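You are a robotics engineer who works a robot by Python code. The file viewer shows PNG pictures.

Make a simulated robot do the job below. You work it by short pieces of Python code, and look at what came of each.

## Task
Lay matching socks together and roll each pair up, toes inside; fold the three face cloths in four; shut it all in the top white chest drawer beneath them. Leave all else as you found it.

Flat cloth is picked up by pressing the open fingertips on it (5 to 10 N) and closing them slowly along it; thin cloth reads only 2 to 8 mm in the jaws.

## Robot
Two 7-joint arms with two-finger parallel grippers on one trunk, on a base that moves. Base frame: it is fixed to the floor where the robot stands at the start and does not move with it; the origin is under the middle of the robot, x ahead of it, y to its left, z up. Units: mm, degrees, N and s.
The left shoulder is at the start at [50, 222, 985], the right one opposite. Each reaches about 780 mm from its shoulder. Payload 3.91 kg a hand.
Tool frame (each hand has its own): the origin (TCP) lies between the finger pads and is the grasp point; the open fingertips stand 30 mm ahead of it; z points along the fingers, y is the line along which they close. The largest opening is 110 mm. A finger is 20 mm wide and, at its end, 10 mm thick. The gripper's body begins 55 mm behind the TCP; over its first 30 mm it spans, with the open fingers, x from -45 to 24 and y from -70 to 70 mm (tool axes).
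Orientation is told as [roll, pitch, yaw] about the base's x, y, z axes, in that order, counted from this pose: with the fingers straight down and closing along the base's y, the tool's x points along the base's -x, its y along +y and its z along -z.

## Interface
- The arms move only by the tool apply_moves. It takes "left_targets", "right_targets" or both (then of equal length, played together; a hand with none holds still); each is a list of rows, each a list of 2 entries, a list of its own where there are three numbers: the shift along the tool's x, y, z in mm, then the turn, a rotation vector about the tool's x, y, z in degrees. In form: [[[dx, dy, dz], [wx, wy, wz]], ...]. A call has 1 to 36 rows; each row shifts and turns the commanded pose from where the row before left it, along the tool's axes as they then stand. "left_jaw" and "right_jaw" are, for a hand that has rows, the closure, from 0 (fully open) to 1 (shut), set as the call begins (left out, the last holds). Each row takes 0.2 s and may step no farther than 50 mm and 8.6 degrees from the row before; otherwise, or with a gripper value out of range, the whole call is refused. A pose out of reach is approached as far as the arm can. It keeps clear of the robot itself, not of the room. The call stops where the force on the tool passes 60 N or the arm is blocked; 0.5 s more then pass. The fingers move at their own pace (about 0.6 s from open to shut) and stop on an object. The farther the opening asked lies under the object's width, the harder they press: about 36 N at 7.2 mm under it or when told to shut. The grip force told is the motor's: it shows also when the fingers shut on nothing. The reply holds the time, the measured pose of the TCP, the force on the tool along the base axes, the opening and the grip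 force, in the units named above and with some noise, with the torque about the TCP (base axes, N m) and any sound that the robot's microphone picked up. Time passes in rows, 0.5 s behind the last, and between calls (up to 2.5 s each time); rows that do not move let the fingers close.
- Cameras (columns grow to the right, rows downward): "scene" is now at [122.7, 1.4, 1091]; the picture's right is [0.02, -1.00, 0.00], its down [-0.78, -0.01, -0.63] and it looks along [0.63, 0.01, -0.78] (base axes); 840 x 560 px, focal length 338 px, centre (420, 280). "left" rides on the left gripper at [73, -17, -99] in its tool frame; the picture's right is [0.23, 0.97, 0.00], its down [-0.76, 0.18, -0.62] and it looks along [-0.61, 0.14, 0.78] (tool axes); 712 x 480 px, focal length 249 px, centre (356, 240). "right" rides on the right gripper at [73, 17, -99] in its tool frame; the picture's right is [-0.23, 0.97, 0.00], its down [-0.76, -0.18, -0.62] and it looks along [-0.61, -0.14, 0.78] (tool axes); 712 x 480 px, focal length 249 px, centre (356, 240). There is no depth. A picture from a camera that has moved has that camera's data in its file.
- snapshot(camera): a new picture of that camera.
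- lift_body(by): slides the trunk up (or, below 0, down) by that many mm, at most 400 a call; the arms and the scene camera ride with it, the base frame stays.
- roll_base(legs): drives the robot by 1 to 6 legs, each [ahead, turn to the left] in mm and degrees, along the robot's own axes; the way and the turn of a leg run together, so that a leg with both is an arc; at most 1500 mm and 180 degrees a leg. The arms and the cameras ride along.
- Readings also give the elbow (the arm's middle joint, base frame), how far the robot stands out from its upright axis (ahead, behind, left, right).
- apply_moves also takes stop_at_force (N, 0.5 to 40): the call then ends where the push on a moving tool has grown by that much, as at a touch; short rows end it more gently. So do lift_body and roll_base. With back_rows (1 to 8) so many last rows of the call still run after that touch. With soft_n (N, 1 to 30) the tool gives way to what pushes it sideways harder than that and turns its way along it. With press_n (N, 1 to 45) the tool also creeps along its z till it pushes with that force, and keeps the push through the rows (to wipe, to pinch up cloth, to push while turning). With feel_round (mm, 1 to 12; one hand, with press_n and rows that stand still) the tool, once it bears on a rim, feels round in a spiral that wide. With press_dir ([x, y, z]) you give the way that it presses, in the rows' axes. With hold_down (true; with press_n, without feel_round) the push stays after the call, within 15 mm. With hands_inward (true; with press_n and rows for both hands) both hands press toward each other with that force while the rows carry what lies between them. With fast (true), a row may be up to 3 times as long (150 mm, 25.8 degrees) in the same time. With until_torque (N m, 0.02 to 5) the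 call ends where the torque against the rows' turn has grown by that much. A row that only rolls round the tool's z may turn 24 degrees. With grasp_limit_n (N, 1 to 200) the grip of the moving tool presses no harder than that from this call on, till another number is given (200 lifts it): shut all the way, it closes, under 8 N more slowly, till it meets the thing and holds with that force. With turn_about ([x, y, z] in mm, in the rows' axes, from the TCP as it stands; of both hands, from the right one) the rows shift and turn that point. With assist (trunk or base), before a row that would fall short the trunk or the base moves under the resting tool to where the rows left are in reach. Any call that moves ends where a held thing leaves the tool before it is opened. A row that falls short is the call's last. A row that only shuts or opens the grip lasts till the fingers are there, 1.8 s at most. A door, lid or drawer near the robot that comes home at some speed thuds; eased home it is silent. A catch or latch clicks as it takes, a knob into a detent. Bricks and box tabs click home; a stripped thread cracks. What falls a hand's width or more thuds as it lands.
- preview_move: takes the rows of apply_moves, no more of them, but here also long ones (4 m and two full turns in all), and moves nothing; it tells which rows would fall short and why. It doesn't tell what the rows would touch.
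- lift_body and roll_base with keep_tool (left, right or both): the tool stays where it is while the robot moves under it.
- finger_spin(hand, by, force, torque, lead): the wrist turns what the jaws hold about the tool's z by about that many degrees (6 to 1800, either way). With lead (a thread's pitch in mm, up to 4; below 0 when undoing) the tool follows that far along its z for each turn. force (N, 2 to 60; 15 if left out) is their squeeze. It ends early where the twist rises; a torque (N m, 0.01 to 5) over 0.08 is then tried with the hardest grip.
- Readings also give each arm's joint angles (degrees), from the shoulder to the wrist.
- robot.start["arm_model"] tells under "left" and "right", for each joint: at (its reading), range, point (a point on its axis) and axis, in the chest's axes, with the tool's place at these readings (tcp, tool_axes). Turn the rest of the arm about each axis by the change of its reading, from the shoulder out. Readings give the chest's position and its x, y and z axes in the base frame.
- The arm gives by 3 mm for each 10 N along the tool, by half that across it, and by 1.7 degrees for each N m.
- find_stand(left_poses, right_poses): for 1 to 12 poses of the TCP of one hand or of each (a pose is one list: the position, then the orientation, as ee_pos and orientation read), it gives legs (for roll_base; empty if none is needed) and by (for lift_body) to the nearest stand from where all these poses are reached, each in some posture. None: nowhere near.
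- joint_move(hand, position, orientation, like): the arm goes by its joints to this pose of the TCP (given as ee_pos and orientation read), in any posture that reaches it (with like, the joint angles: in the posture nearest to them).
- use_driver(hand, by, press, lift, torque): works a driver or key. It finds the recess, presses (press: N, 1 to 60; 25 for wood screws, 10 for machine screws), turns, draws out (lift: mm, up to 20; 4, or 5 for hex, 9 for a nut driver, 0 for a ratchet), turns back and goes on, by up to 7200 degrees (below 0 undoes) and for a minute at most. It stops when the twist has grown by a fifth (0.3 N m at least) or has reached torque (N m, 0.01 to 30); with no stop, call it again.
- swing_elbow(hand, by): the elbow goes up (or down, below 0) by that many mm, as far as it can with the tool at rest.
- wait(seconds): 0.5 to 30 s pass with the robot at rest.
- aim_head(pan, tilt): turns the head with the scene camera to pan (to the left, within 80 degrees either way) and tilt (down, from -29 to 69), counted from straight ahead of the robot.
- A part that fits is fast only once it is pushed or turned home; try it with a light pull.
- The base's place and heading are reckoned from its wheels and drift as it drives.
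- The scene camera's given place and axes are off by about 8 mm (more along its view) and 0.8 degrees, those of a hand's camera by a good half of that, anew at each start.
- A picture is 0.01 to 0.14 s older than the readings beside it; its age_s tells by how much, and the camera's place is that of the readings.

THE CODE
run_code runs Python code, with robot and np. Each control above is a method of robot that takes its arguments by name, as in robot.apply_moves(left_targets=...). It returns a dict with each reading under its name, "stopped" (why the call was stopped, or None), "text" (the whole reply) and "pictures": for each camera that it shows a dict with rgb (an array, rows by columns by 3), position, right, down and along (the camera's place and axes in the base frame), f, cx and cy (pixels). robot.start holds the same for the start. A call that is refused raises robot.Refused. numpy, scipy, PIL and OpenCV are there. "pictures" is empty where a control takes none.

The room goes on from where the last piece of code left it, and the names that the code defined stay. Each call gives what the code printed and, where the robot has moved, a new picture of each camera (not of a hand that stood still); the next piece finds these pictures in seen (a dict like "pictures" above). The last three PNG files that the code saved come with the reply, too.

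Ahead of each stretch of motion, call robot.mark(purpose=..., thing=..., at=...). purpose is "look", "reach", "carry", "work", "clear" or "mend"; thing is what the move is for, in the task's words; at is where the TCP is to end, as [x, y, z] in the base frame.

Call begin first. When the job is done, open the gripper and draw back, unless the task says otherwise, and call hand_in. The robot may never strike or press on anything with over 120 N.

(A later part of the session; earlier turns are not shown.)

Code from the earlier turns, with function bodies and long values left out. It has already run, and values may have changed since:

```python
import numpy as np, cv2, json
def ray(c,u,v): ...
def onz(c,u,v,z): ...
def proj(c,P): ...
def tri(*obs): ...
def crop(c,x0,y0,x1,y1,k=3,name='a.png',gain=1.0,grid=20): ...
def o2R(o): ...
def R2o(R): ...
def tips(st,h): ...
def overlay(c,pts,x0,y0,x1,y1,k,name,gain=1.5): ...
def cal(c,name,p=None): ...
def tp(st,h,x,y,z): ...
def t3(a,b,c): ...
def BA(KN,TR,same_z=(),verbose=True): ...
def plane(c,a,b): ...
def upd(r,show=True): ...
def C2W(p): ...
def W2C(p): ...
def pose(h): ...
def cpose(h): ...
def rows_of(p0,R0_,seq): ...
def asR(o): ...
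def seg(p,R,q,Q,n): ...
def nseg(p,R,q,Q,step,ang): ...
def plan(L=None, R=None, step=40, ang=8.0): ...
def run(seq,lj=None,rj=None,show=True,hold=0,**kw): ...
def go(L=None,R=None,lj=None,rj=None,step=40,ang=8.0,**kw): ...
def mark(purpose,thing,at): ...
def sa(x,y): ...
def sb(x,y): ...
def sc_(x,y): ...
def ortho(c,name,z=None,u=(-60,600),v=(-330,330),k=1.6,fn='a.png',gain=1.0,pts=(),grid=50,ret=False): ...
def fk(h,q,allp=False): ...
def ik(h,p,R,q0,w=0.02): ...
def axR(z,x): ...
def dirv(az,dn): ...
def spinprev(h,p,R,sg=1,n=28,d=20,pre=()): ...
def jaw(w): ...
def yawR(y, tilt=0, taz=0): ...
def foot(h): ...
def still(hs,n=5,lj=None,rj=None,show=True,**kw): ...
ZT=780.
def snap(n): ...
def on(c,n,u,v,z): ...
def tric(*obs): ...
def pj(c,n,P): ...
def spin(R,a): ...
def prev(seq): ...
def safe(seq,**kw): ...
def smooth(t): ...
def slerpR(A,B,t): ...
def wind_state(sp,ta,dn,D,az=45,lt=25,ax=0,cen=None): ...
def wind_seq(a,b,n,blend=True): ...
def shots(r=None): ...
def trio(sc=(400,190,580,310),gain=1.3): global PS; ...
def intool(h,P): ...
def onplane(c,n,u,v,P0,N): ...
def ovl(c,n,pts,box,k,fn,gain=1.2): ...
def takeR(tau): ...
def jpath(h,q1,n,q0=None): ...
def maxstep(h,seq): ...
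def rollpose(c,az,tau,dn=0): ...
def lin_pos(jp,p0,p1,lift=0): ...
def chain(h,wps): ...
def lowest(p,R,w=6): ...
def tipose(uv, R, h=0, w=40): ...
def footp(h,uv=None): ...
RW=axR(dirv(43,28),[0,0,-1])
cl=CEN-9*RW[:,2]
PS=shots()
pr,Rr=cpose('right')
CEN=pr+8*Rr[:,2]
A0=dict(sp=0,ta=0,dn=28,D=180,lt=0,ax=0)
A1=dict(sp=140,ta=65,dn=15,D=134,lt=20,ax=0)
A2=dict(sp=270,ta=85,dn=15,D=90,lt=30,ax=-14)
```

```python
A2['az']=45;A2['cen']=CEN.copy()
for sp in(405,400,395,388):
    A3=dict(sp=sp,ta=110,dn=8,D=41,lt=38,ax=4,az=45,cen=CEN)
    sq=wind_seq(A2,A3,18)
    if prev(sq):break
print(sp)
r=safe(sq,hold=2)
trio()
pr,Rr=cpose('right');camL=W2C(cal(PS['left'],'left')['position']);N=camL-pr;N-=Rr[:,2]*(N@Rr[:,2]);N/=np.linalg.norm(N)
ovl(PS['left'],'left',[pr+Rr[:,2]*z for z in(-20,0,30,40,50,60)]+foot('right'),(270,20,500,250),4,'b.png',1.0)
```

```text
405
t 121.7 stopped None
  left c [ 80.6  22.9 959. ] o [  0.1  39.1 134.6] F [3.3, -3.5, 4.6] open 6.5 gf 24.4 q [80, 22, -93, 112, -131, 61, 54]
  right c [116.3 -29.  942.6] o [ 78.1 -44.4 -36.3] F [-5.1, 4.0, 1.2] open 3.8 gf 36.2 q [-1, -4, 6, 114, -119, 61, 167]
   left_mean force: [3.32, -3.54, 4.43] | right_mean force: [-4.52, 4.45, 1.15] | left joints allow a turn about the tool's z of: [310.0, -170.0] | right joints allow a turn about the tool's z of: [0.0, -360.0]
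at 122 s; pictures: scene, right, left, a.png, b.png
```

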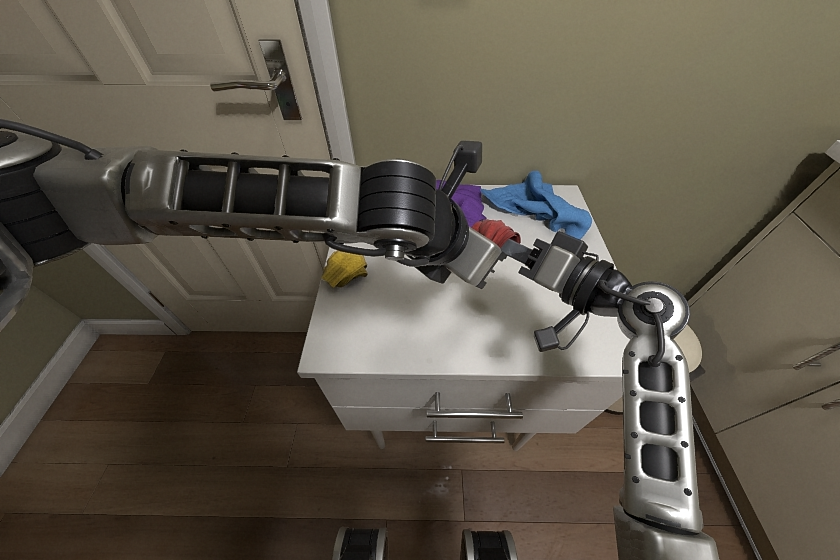

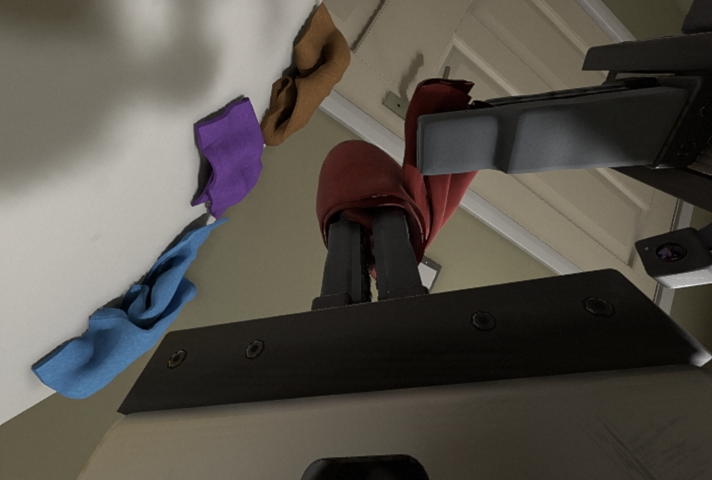

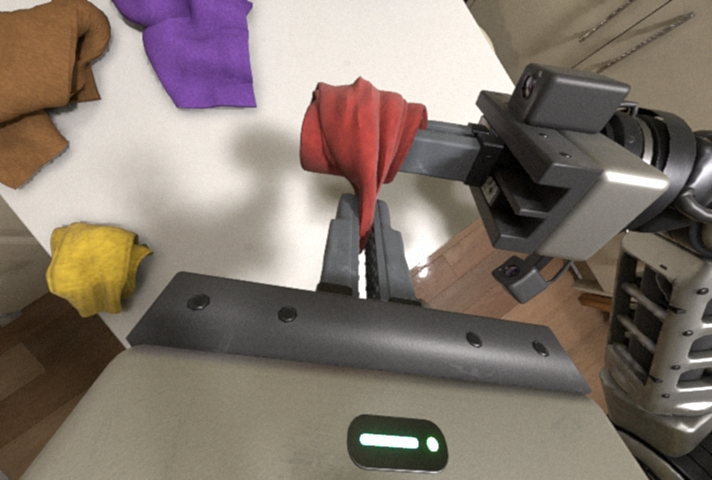

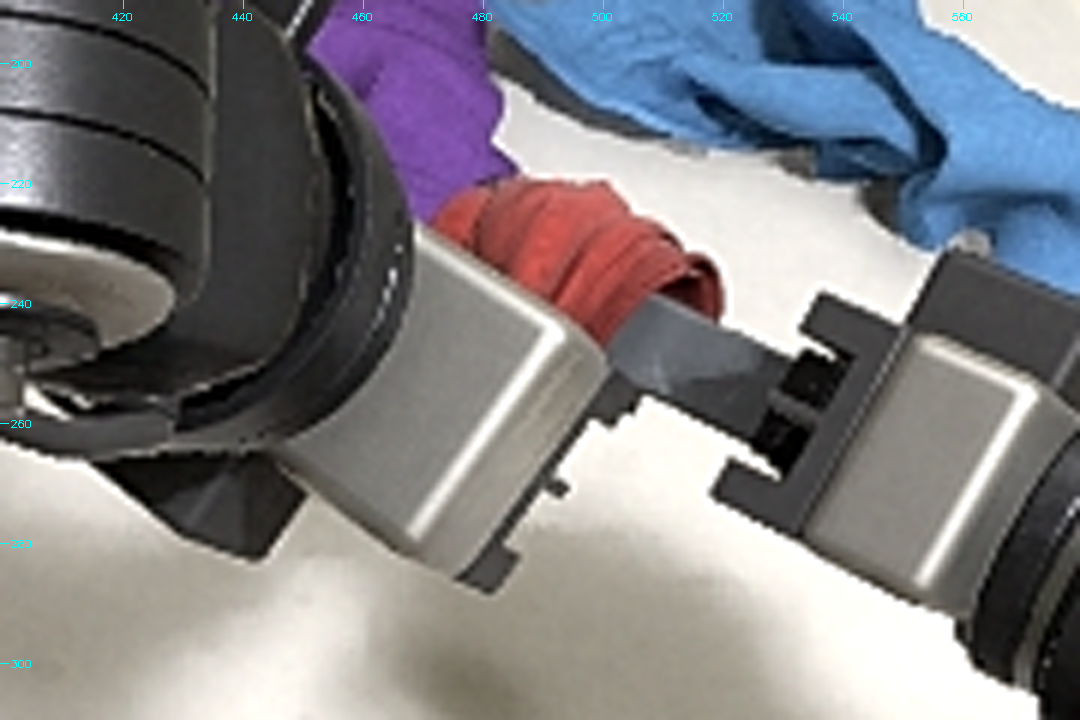

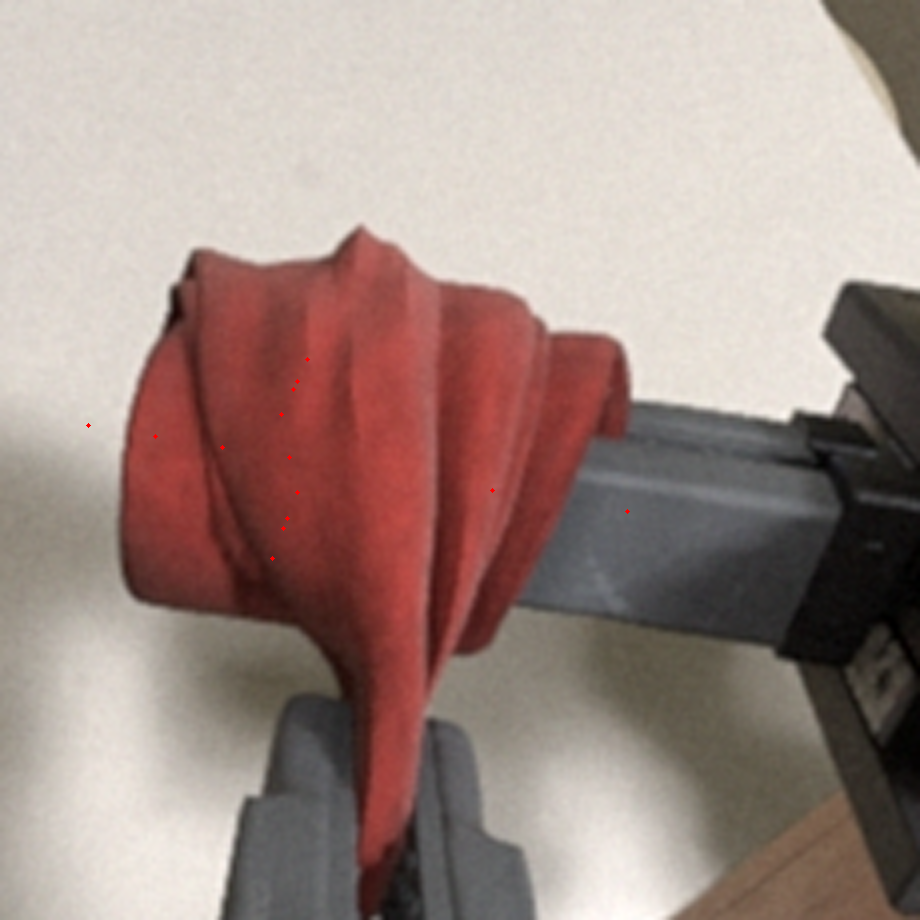

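```python
A4=dict(A3,ta=138,D=25,ax=8,lt=42)
r=safe(wind_seq(A3,A4,3),show=False)
pr,Rr=cpose('right');zW=Rr[:,2];nW=np.array([0,0,1.])-zW*zW[2];nW/=np.linalg.norm(nW);eW=np.cross(nW,zW)
RT=takeR(0);pT=pr+45*zW-3*RT[:,2]
pl,Rl=cpose('left')
sq=plan(L=[(pl-2*Rl[:,2],Rl,1),(pl-55*Rl[:,2]+10*eW,Rl,30),(pT-78*RT[:,2],RT)])
mark('reach','free end of the red roll',pT)
r=safe(sq,lj=jaw(76))
trio()
pr,Rr=cpose('right')
ring=[pr+45*zW+25*(np.cos(a)*nW+np.sin(a)*eW) for a in np.radians(np.arange(0,360,20))]
ovl(PS['left'],'left',ring+[pr+45*zW]+foot('right'),(260,130,450,300),5,'b.png',1.4)
```

```text
t 131.2 stopped None
  left c [ 159.2    8.1 1011.6] o [  -1.    -8.3 -135.1] F [-1.0, 0.2, -0.7] open 76.3 gf 0.0 q [87, -8, -75, 45, -95, 98, 98]
  right c [118.4 -31.6 947.3] o [ 79.4 -44.4 -37.9] F [0.0, 1.4, 0.6] open 3.8 gf 36.3 q [0, -4, 7, 115, -118, 61, 168]
   left joints allow a turn about the tool's z of: [270.0, -70.0]
at 131 s; pictures: scene, right, left, a.png, b.png
```

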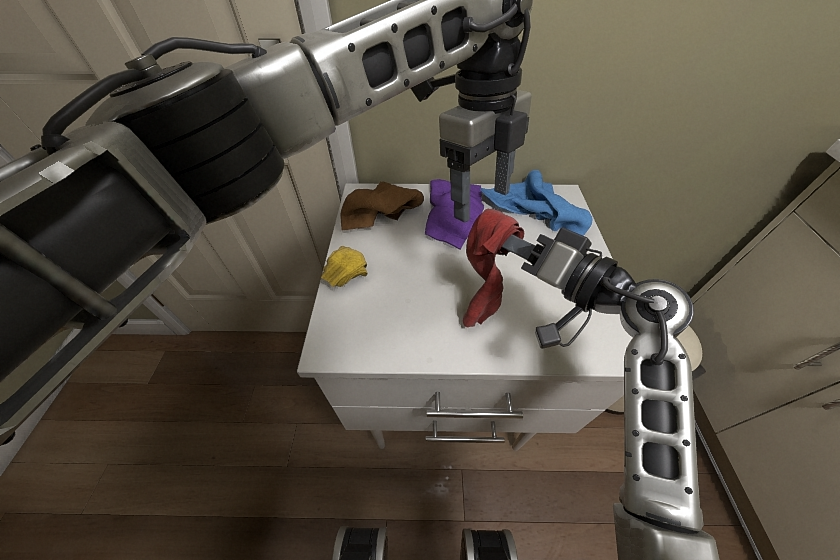

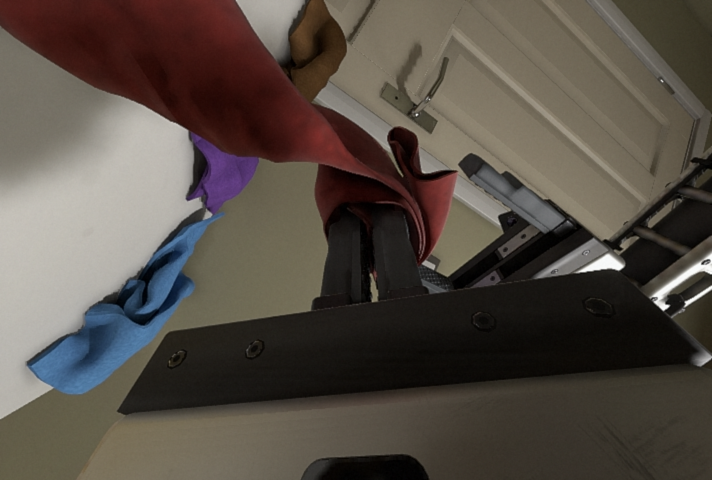

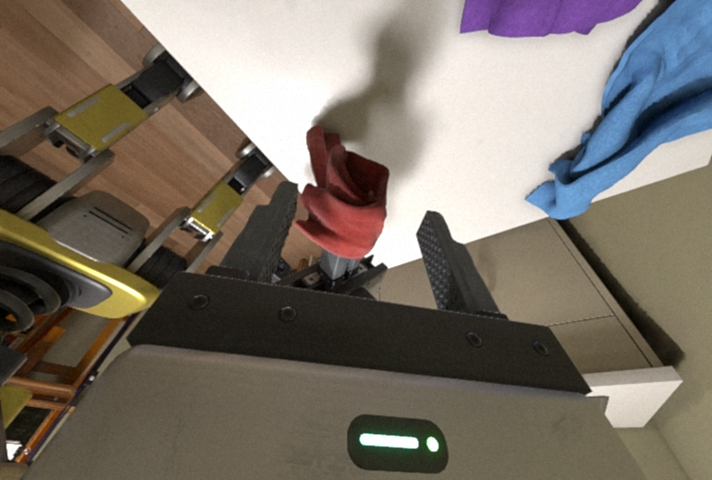

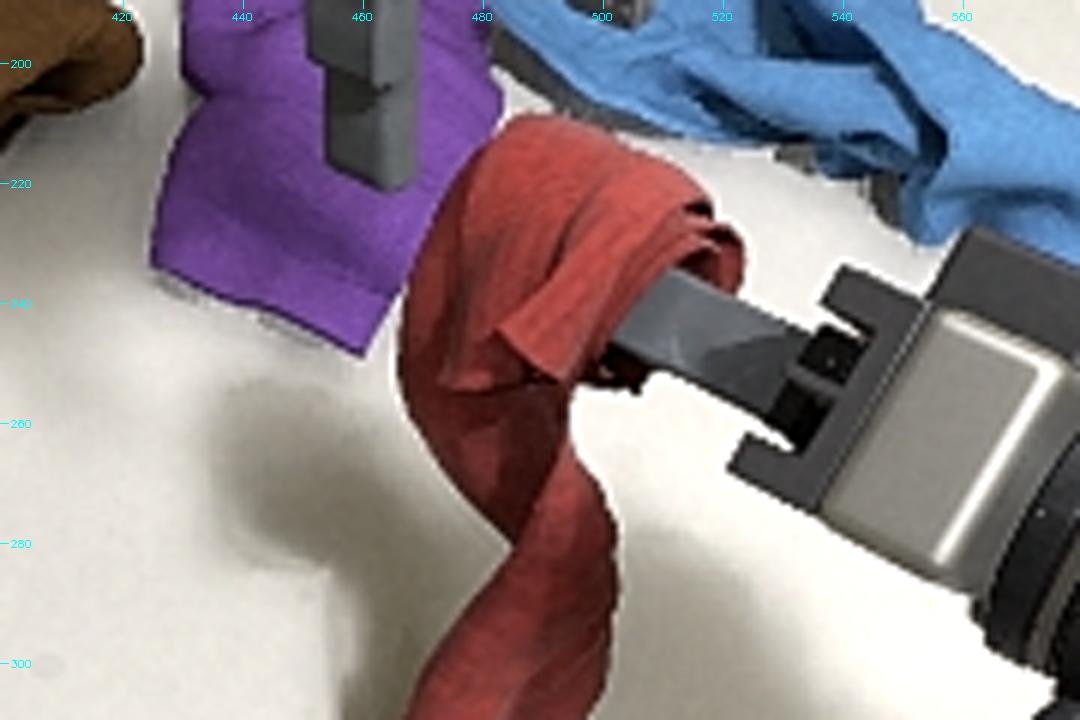

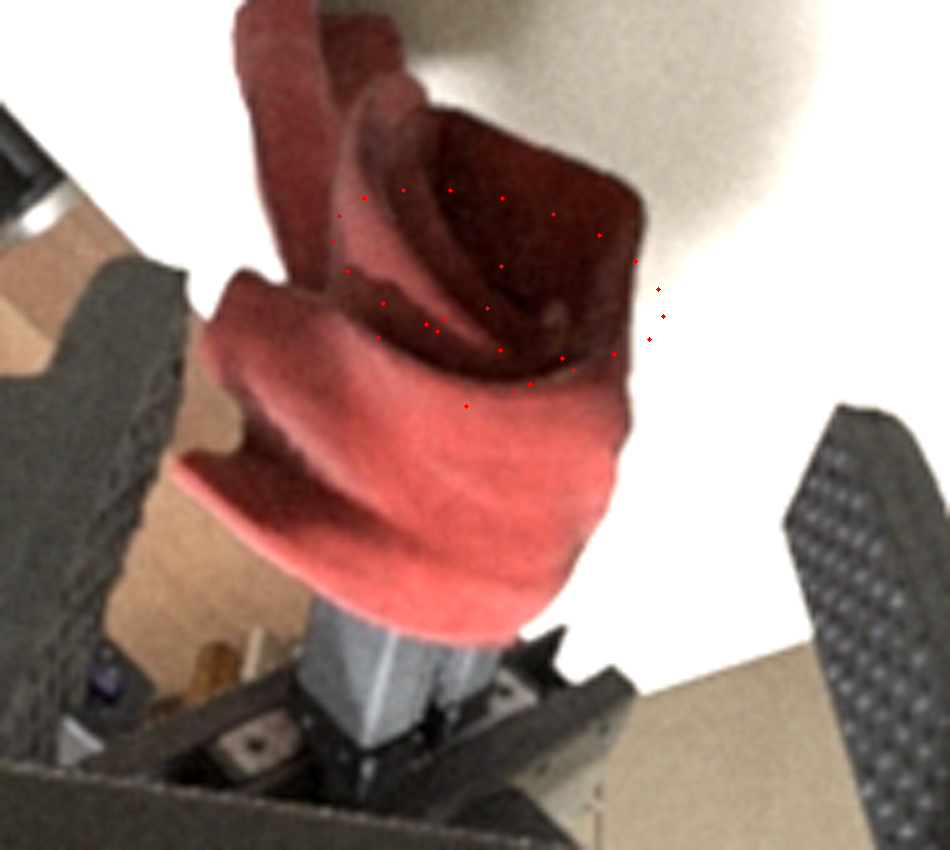

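```python
PS=shots()
crop(PS['scene'],430,195,560,345,7,'a.png',1.4);crop(PS['right'],0,0,520,320,2,'b.png',2.0);crop(PS['left'],280,100,420,290,6,'c.png',1.3)
for uv in[(464,325),(476,325),(500,305),(502,280),(467,250)]:print(uv,on(PS['scene'],'scene',*uv,ZT+3))
```

```text
(464, 325) [ 82.3  18.3 783. ]
(476, 325) [ 82.6  -2.1 783. ]
(500, 305) [124.6 -48.5 783. ]
(502, 280) [182.2 -59.9 783. ]
(467, 250) [260.4   0.7 783. ]
at 131 s; pictures: a.png, b.png, c.png
```

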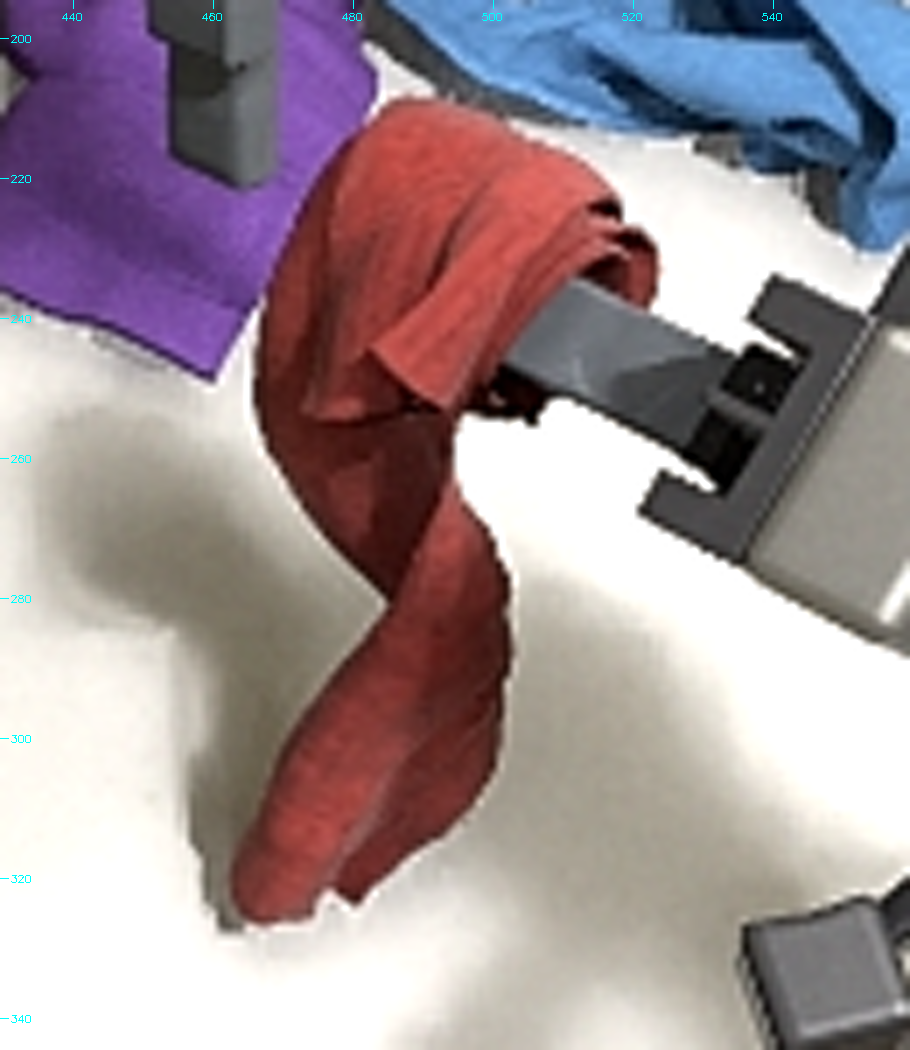

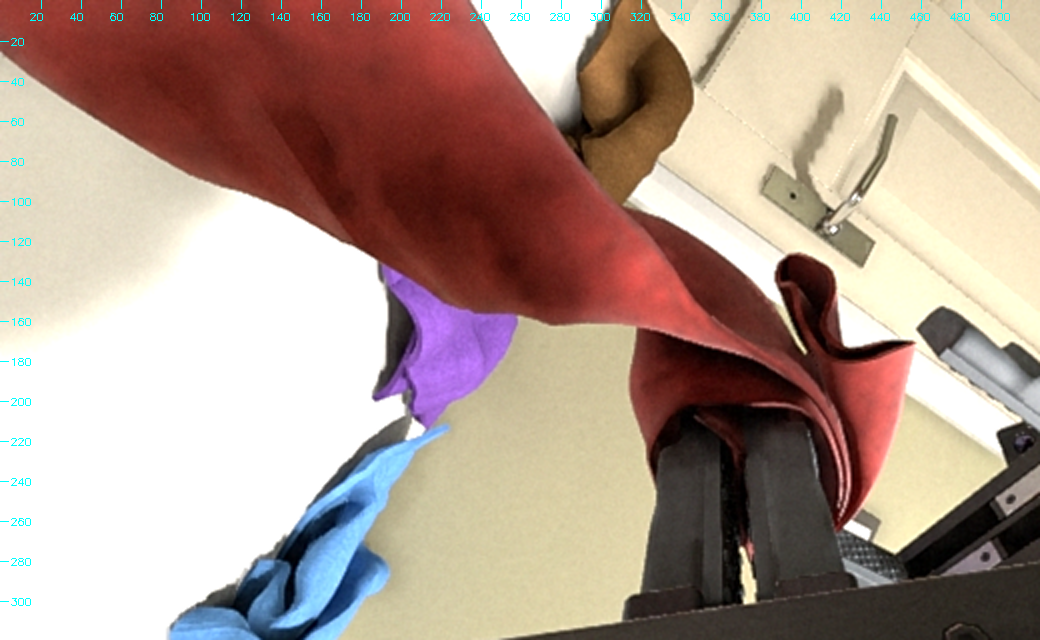

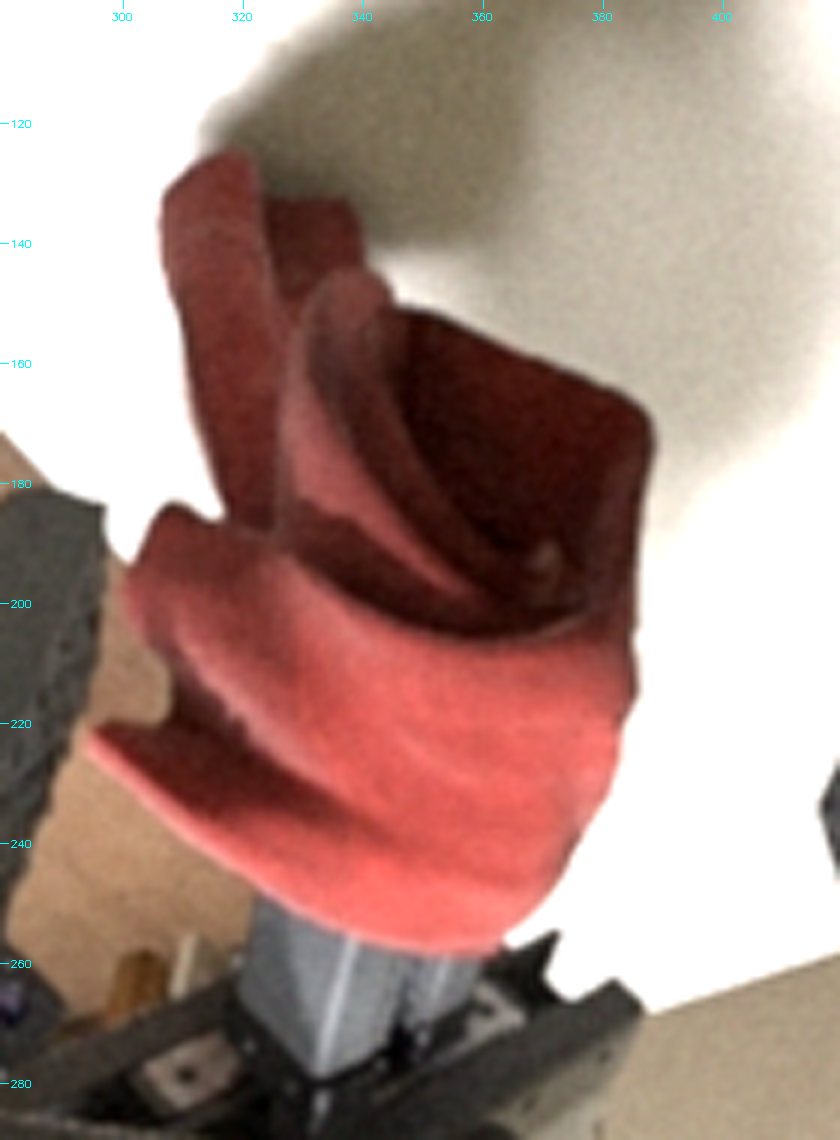

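```python
def Wpose(c,sp,dn=10,az=45):
    B=axR(dirv(az,dn),[0,0,-1]);return (np.array(c,float)-8*B[:,2],spin(B,sp))
def wchain(wps):
    out=[]
    for a,b in zip(wps[:-1],wps[1:]):
        n=b[3]
        for t in np.arange(1,n+1)/n:
            out.append(Wpose(np.array(a[0])+(np.array(b[0])-np.array(a[0]))*t,a[1]+(b[1]-a[1])*t,a[2]+(b[2]-a[2])*t))
    return out
pr,Rr=cpose('right');c0=pr+8*Rr[:,2]
Ws=wchain([(c0,405,8,0),((165,-45,965),380,10,4),((115,25,912),320,14,8),((62,82,855),270,14,8),((40,105,853),270,14,4)])
print([round(float(lowest(*x)-ZT)) for x in Ws])
RP=yawR(225)
Ls=chain('left',[((150,40,1090),RP,4),((140,45,1050),RP,10),((122,35,990),RP,10)])
print(maxstep('right',Ws),prev({'left':Ls,'right':Ws}))
```

```text
[83, 86, 90, 95, 91, 88, 84, 75, 67, 61, 57, 54, 51, 49, 48, 47, 40, 33, 27, 22, 22, 21, 21, 20]
(np.float64(12.596850937917154), np.float64(7.516624436808286)) True
at 131 s; pictures: scene
```

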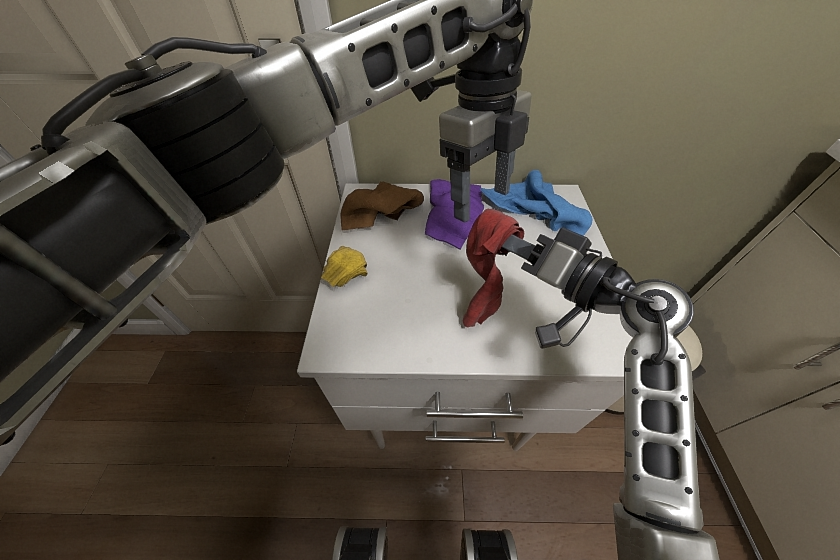

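```python
mark('mend','loose tail of the red pair',Ws[-1][0])
r=safe({'left':Ls,'right':Ws},lj=jaw(44))
trio((380,240,560,380))
ortho(PS['left'],'left',u=(-20,230),v=(-80,170),k=3,fn='b.png',pts=foot('left'),z=ZT+4)
```

```text
t 136.4 stopped None
  left c [121.5  34.9 989.7] o [   0.     0.2 -135.2] F [0.3, 0.2, 1.3] open 43.7 gf 0.1 q [86, 2, -83, 71, -97, 96, 113]
  right c [ 33.7  99.5 855.3] o [-76.1   0.  135.2] F [0.1, 2.4, -0.4] open 3.8 gf 36.3 q [-10, 12, -32, 112, -149, 24, 63]
   left joints allow a turn about the tool's z of: [280.0, -60.0] | right joints allow a turn about the tool's z of: [20.0, -250.0]
at 137 s; pictures: scene, right, left, a.png, b.png
```

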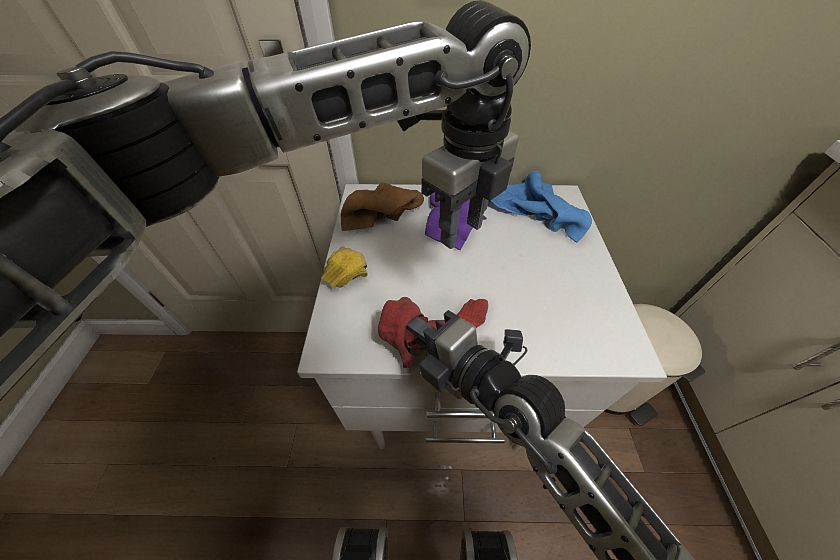

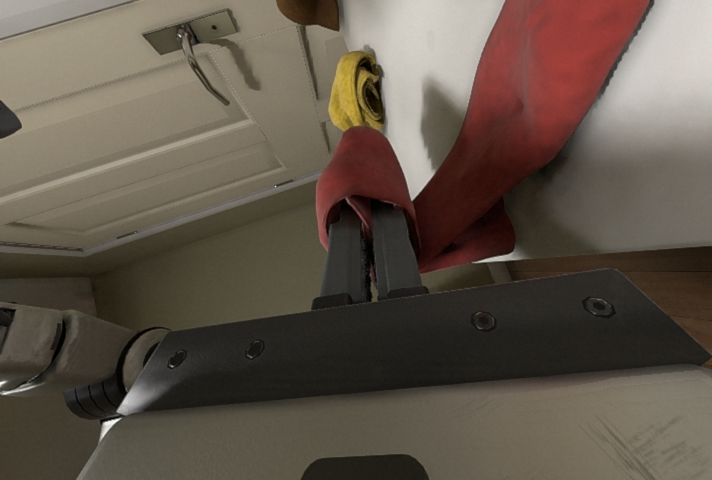

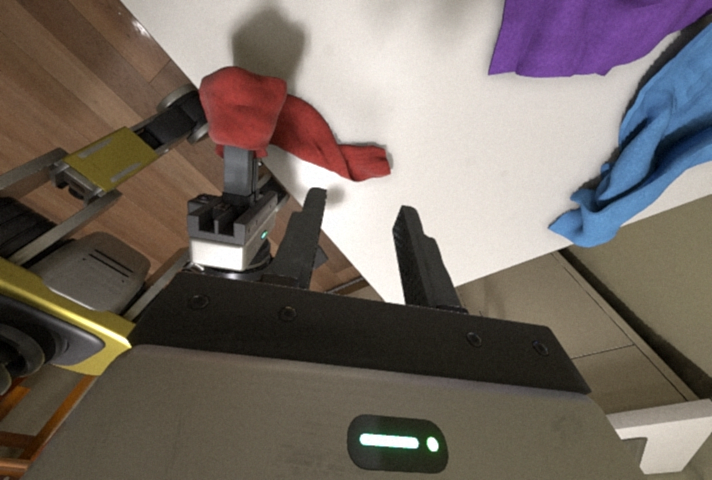

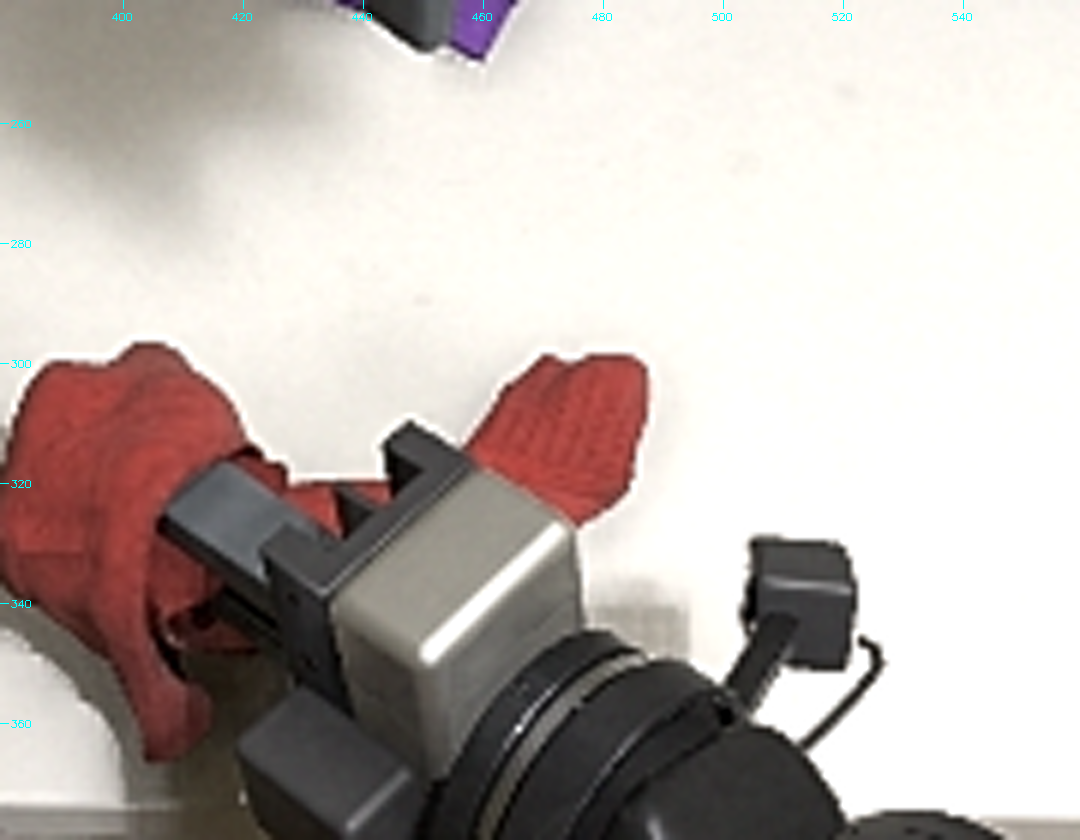

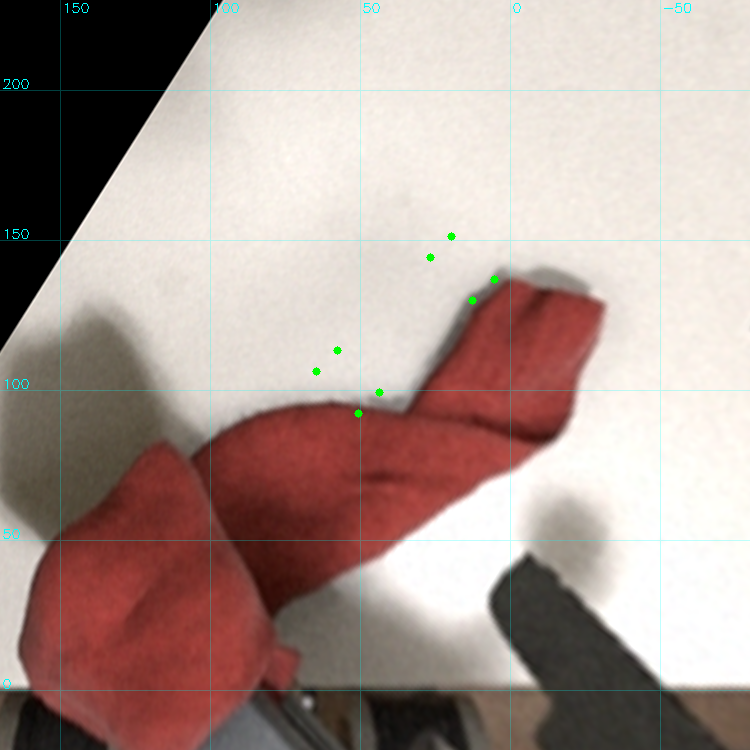

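```python
def handpts(h,p,R):
    cy=-17 if h=='left' else 17
    g=lambda xs,ys,zs:[(x,y,z) for x in np.linspace(*xs,4) for y in np.linspace(*ys,7) for z in np.linspace(*zs,4)]
    pts=g((-45,24),(-70,70),(-130,-55))+g((52,96),(cy-22,cy+22),(-125,-78))+g((-10,10),(-20,20),(-55,30))+g((-40,40),(-40,40),(-200,-130))
    return p+np.array(pts)@R.T
from scipy.spatial.distance import cdist
def gap(a,b): return cdist(handpts('left',*a),handpts('right',*b)).min()
for tilt in(0,10,15):
    RP=yawR(245,tilt,245);a=tipose((123,-11),RP,0,36);print(tilt,gap(a,cpose('right')),prev(plan(L=[tipose((123,-11),RP,50,36),a])))
```

```text
0 6.459315929897587 True
10 10.21726394821452 True
15 15.401651284766897 True
at 139 s; pictures: scene
```

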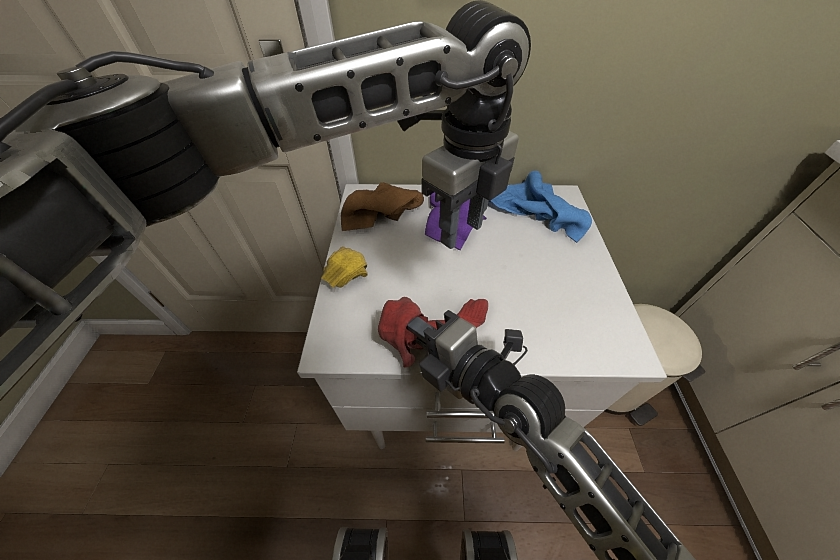

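```python
RP=yawR(245,12,245);a=tipose((123,-11),RP,5,36)
mark('mend','cuff of the loose red sock',a[0])
r=safe(plan(L=[tipose((123,-11),RP,45,36),a+(20,)]),lj=jaw(37),show=False)
still(['left'],4,press_n=6,show=False)
r=still(['left'],5,lj=1,press_n=6,grasp_limit_n=20)
```

```text
t 144.4 stopped None
  left c [125.8  -6.4 814.3] o [   0.1  -12.  -115.3] F [-0.6, -0.6, 6.2] open 2.6 gf 22.8 q [67, -6, -86, 49, -101, 74, 118]
  right c [ 33.7  99.3 855.5] o [-76.1   0.  135.2] F [-1.8, 1.7, -0.7] open 3.8 gf 36.0 q [-9, 12, -32, 112, -149, 24, 63]
   left_mean force: [-0.53, -0.64, 6.33] | right_mean force: [-1.88, 1.62, -0.84] | left joints allow a turn about the tool's z of: [290.0, -50.0]
at 144 s; pictures: scene, left
```

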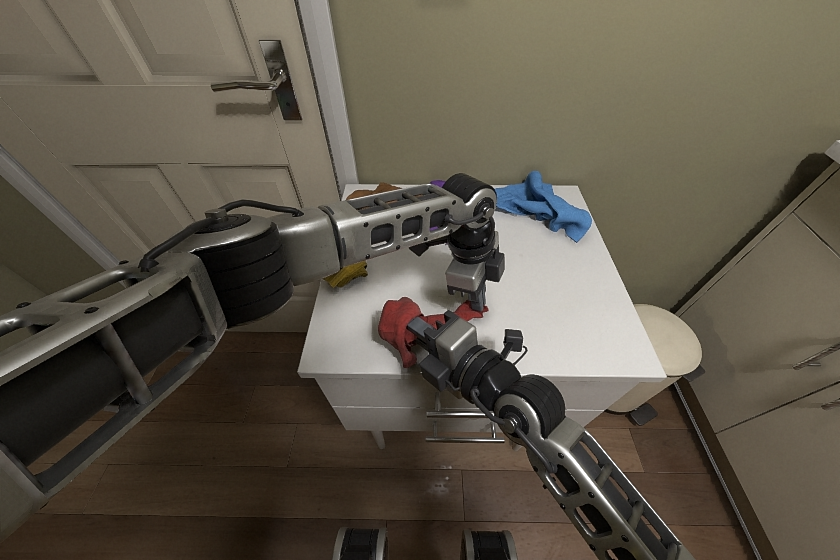

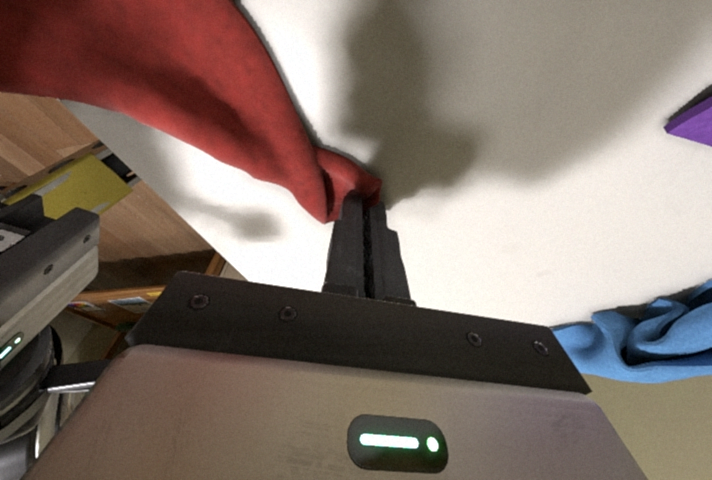

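```python
def mend_state(c,sp,dn,ta,D,ax,yaw,tilt):
    W=Wpose(c,sp,dn);B=axR(dirv(45,dn),[0,0,-1]);z=B[:,2];n=-B[:,0];e1=np.cross(n,z)
    t=np.radians(ta);d=np.cos(t)*n+np.sin(t)*e1;o=np.sin(t)*n-np.cos(t)*e1
    G=np.array(c)+D*d+20*o+ax*z;RL=yawR(yaw,tilt,-45)
    return (G-30*RL[:,2],RL),W
def keyseq(keys,f):
    L=[];W=[];l0,w0=f(*keys[0][:-1]);pl,Rl=cpose('left');pr,Rr=cpose('right')
    dl=pl-l0[0];dr=pr-w0[0];El=Rl@l0[1].T;Er=Rr@w0[1].T
    for j,(a,b) in enumerate(zip(keys[:-1],keys[1:])):
        for t in np.arange(1,b[-1]+1)/b[-1]:
            l,w=f(*[np.array(x,float)+(np.array(y,float)-np.array(x,float))*t for x,y in zip(a[:-1],b[:-1])])
            k=(1-t) if j==0 else 0
            L.append((l[0]+dl*k,slerpR(np.eye(3),El,k)@l[1]));W.append((w[0]+dr*k,slerpR(np.eye(3),Er,k)@w[1]))
    return {'left':L,'right':W}
K=[((40,105,853),270,14,-112,150,-23,245,0,0),((48,90,875),270,14,-60,135,14,215,0,6),((70,55,910),285,12,10,112,14,105,0,15),((85,35,930),315,10,75,80,10,50,8,8)]
sq=keyseq(K,mend_state)
print([round(float(gap(a,b))) for a,b in zip(sq['left'],sq['right'])],min(lowest(*x) for x in sq['right'])-ZT,maxstep('left',sq['left']),prev(sq))
```

```text
[26, 46, 56, 52, 56, 66, 77, 89, 94, 94, 90, 82, 76, 72, 70, 71, 72, 72, 70, 68, 66, 60, 61, 69, 71, 67, 65, 62, 56] 24.35536521751908 (np.float64(25.549014321934845), np.float64(7.3333333333333615)) True
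at 144 s; pictures: scene
```

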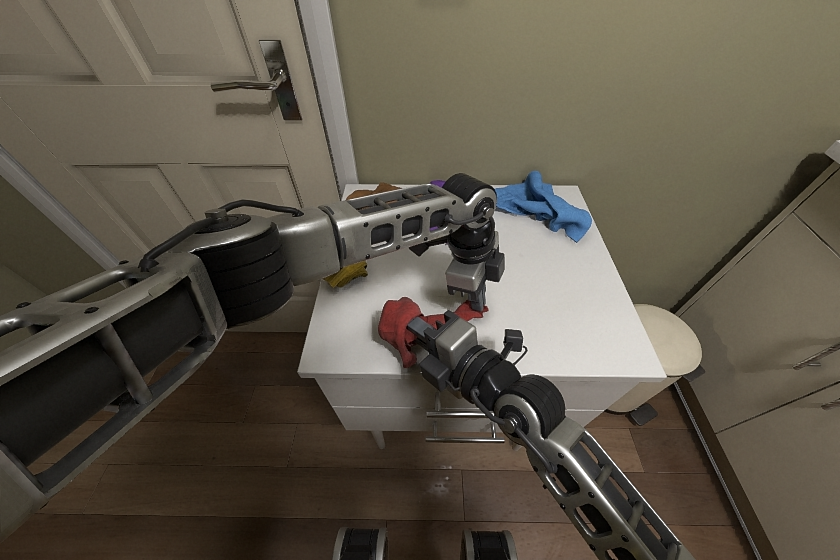

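```python
mark('mend','wrap the loose red sock round the roll',sq['left'][-1][0])
r=safe({h:v[:21] for h,v in sq.items()},hold=2)
trio((380,180,560,340))
```

```text
t 149.1 stopped None
  left c [  95.9   81.6 1046. ] o [  0.1   0.  105.2] F [2.6, -1.2, -0.8] open 2.4 gf 22.2 q [92, 13, -81, 85, -89, 100, -2]
  right c [ 65.9  49.9 910.9] o [-77.4 -14.8 131.7] F [-1.3, 0.5, 1.1] open 3.8 gf 35.7 q [-7, 14, -22, 119, -137, 35, 74]
   left_mean force: [2.13, -0.95, -0.61] | right_mean force: [-1.35, 0.7, 1.32] | left joints allow a turn about the tool's z of: [170.0, -170.0] | right joints allow a turn about the tool's z of: [40.0, -290.0]
at 149 s; pictures: scene, right, left, a.png
```

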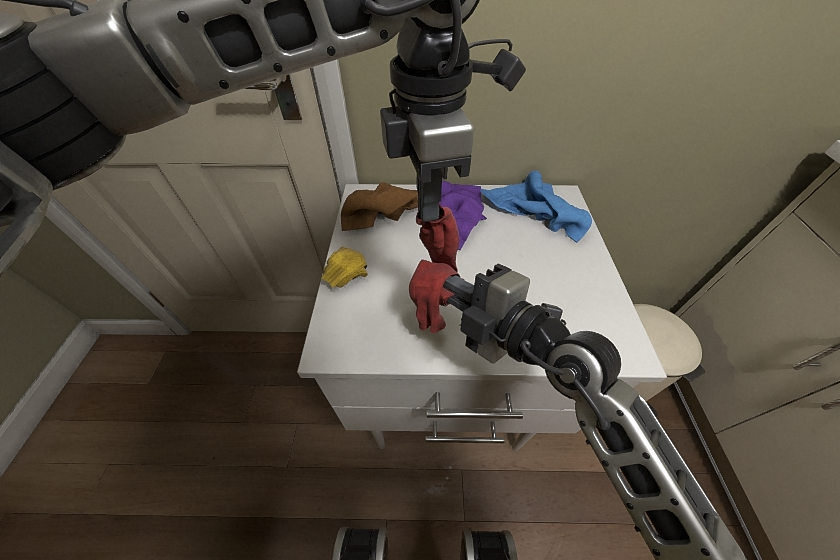

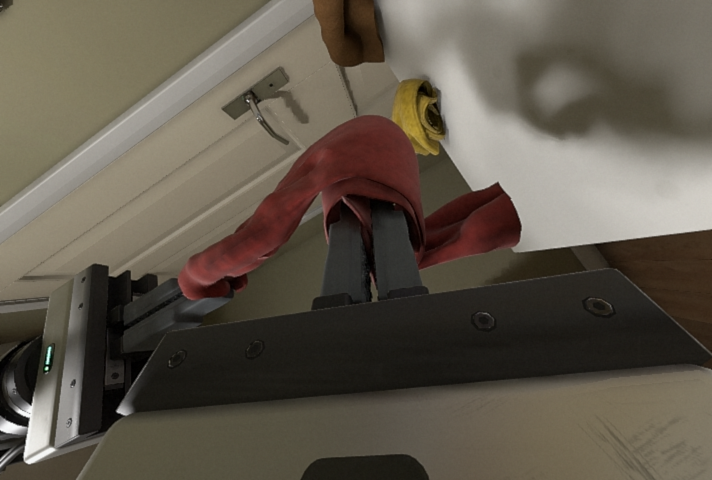

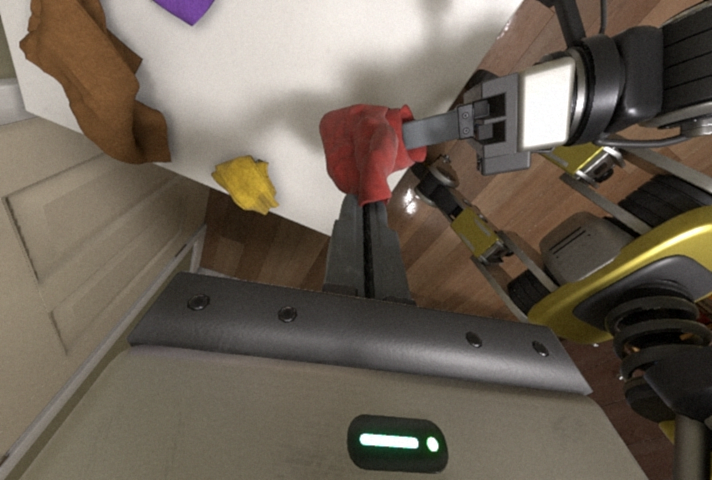

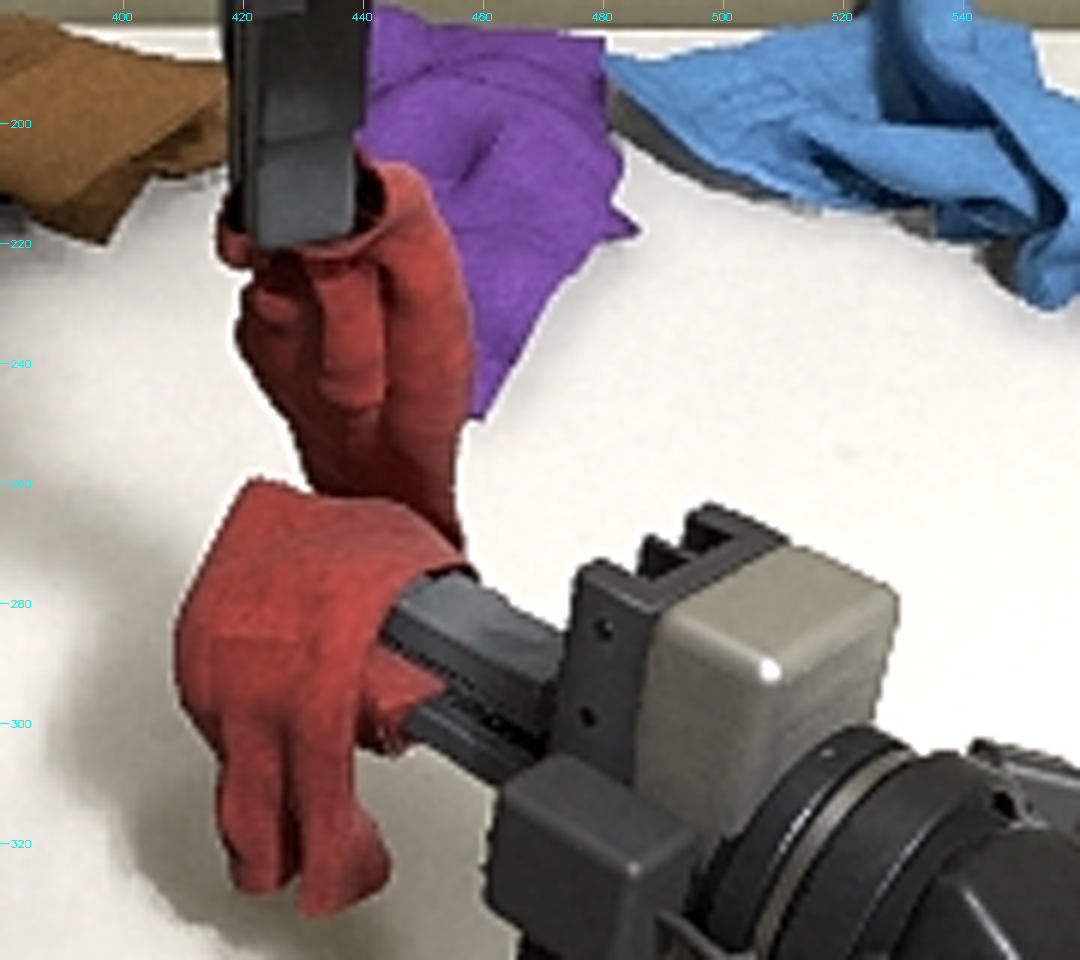

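```python
crop(PS['right'],150,90,540,330,3,'b.png',1.8);crop(PS['left'],300,80,450,230,6,'c.png',1.2)
```

```text
at 149 s; pictures: b.png, c.png
```

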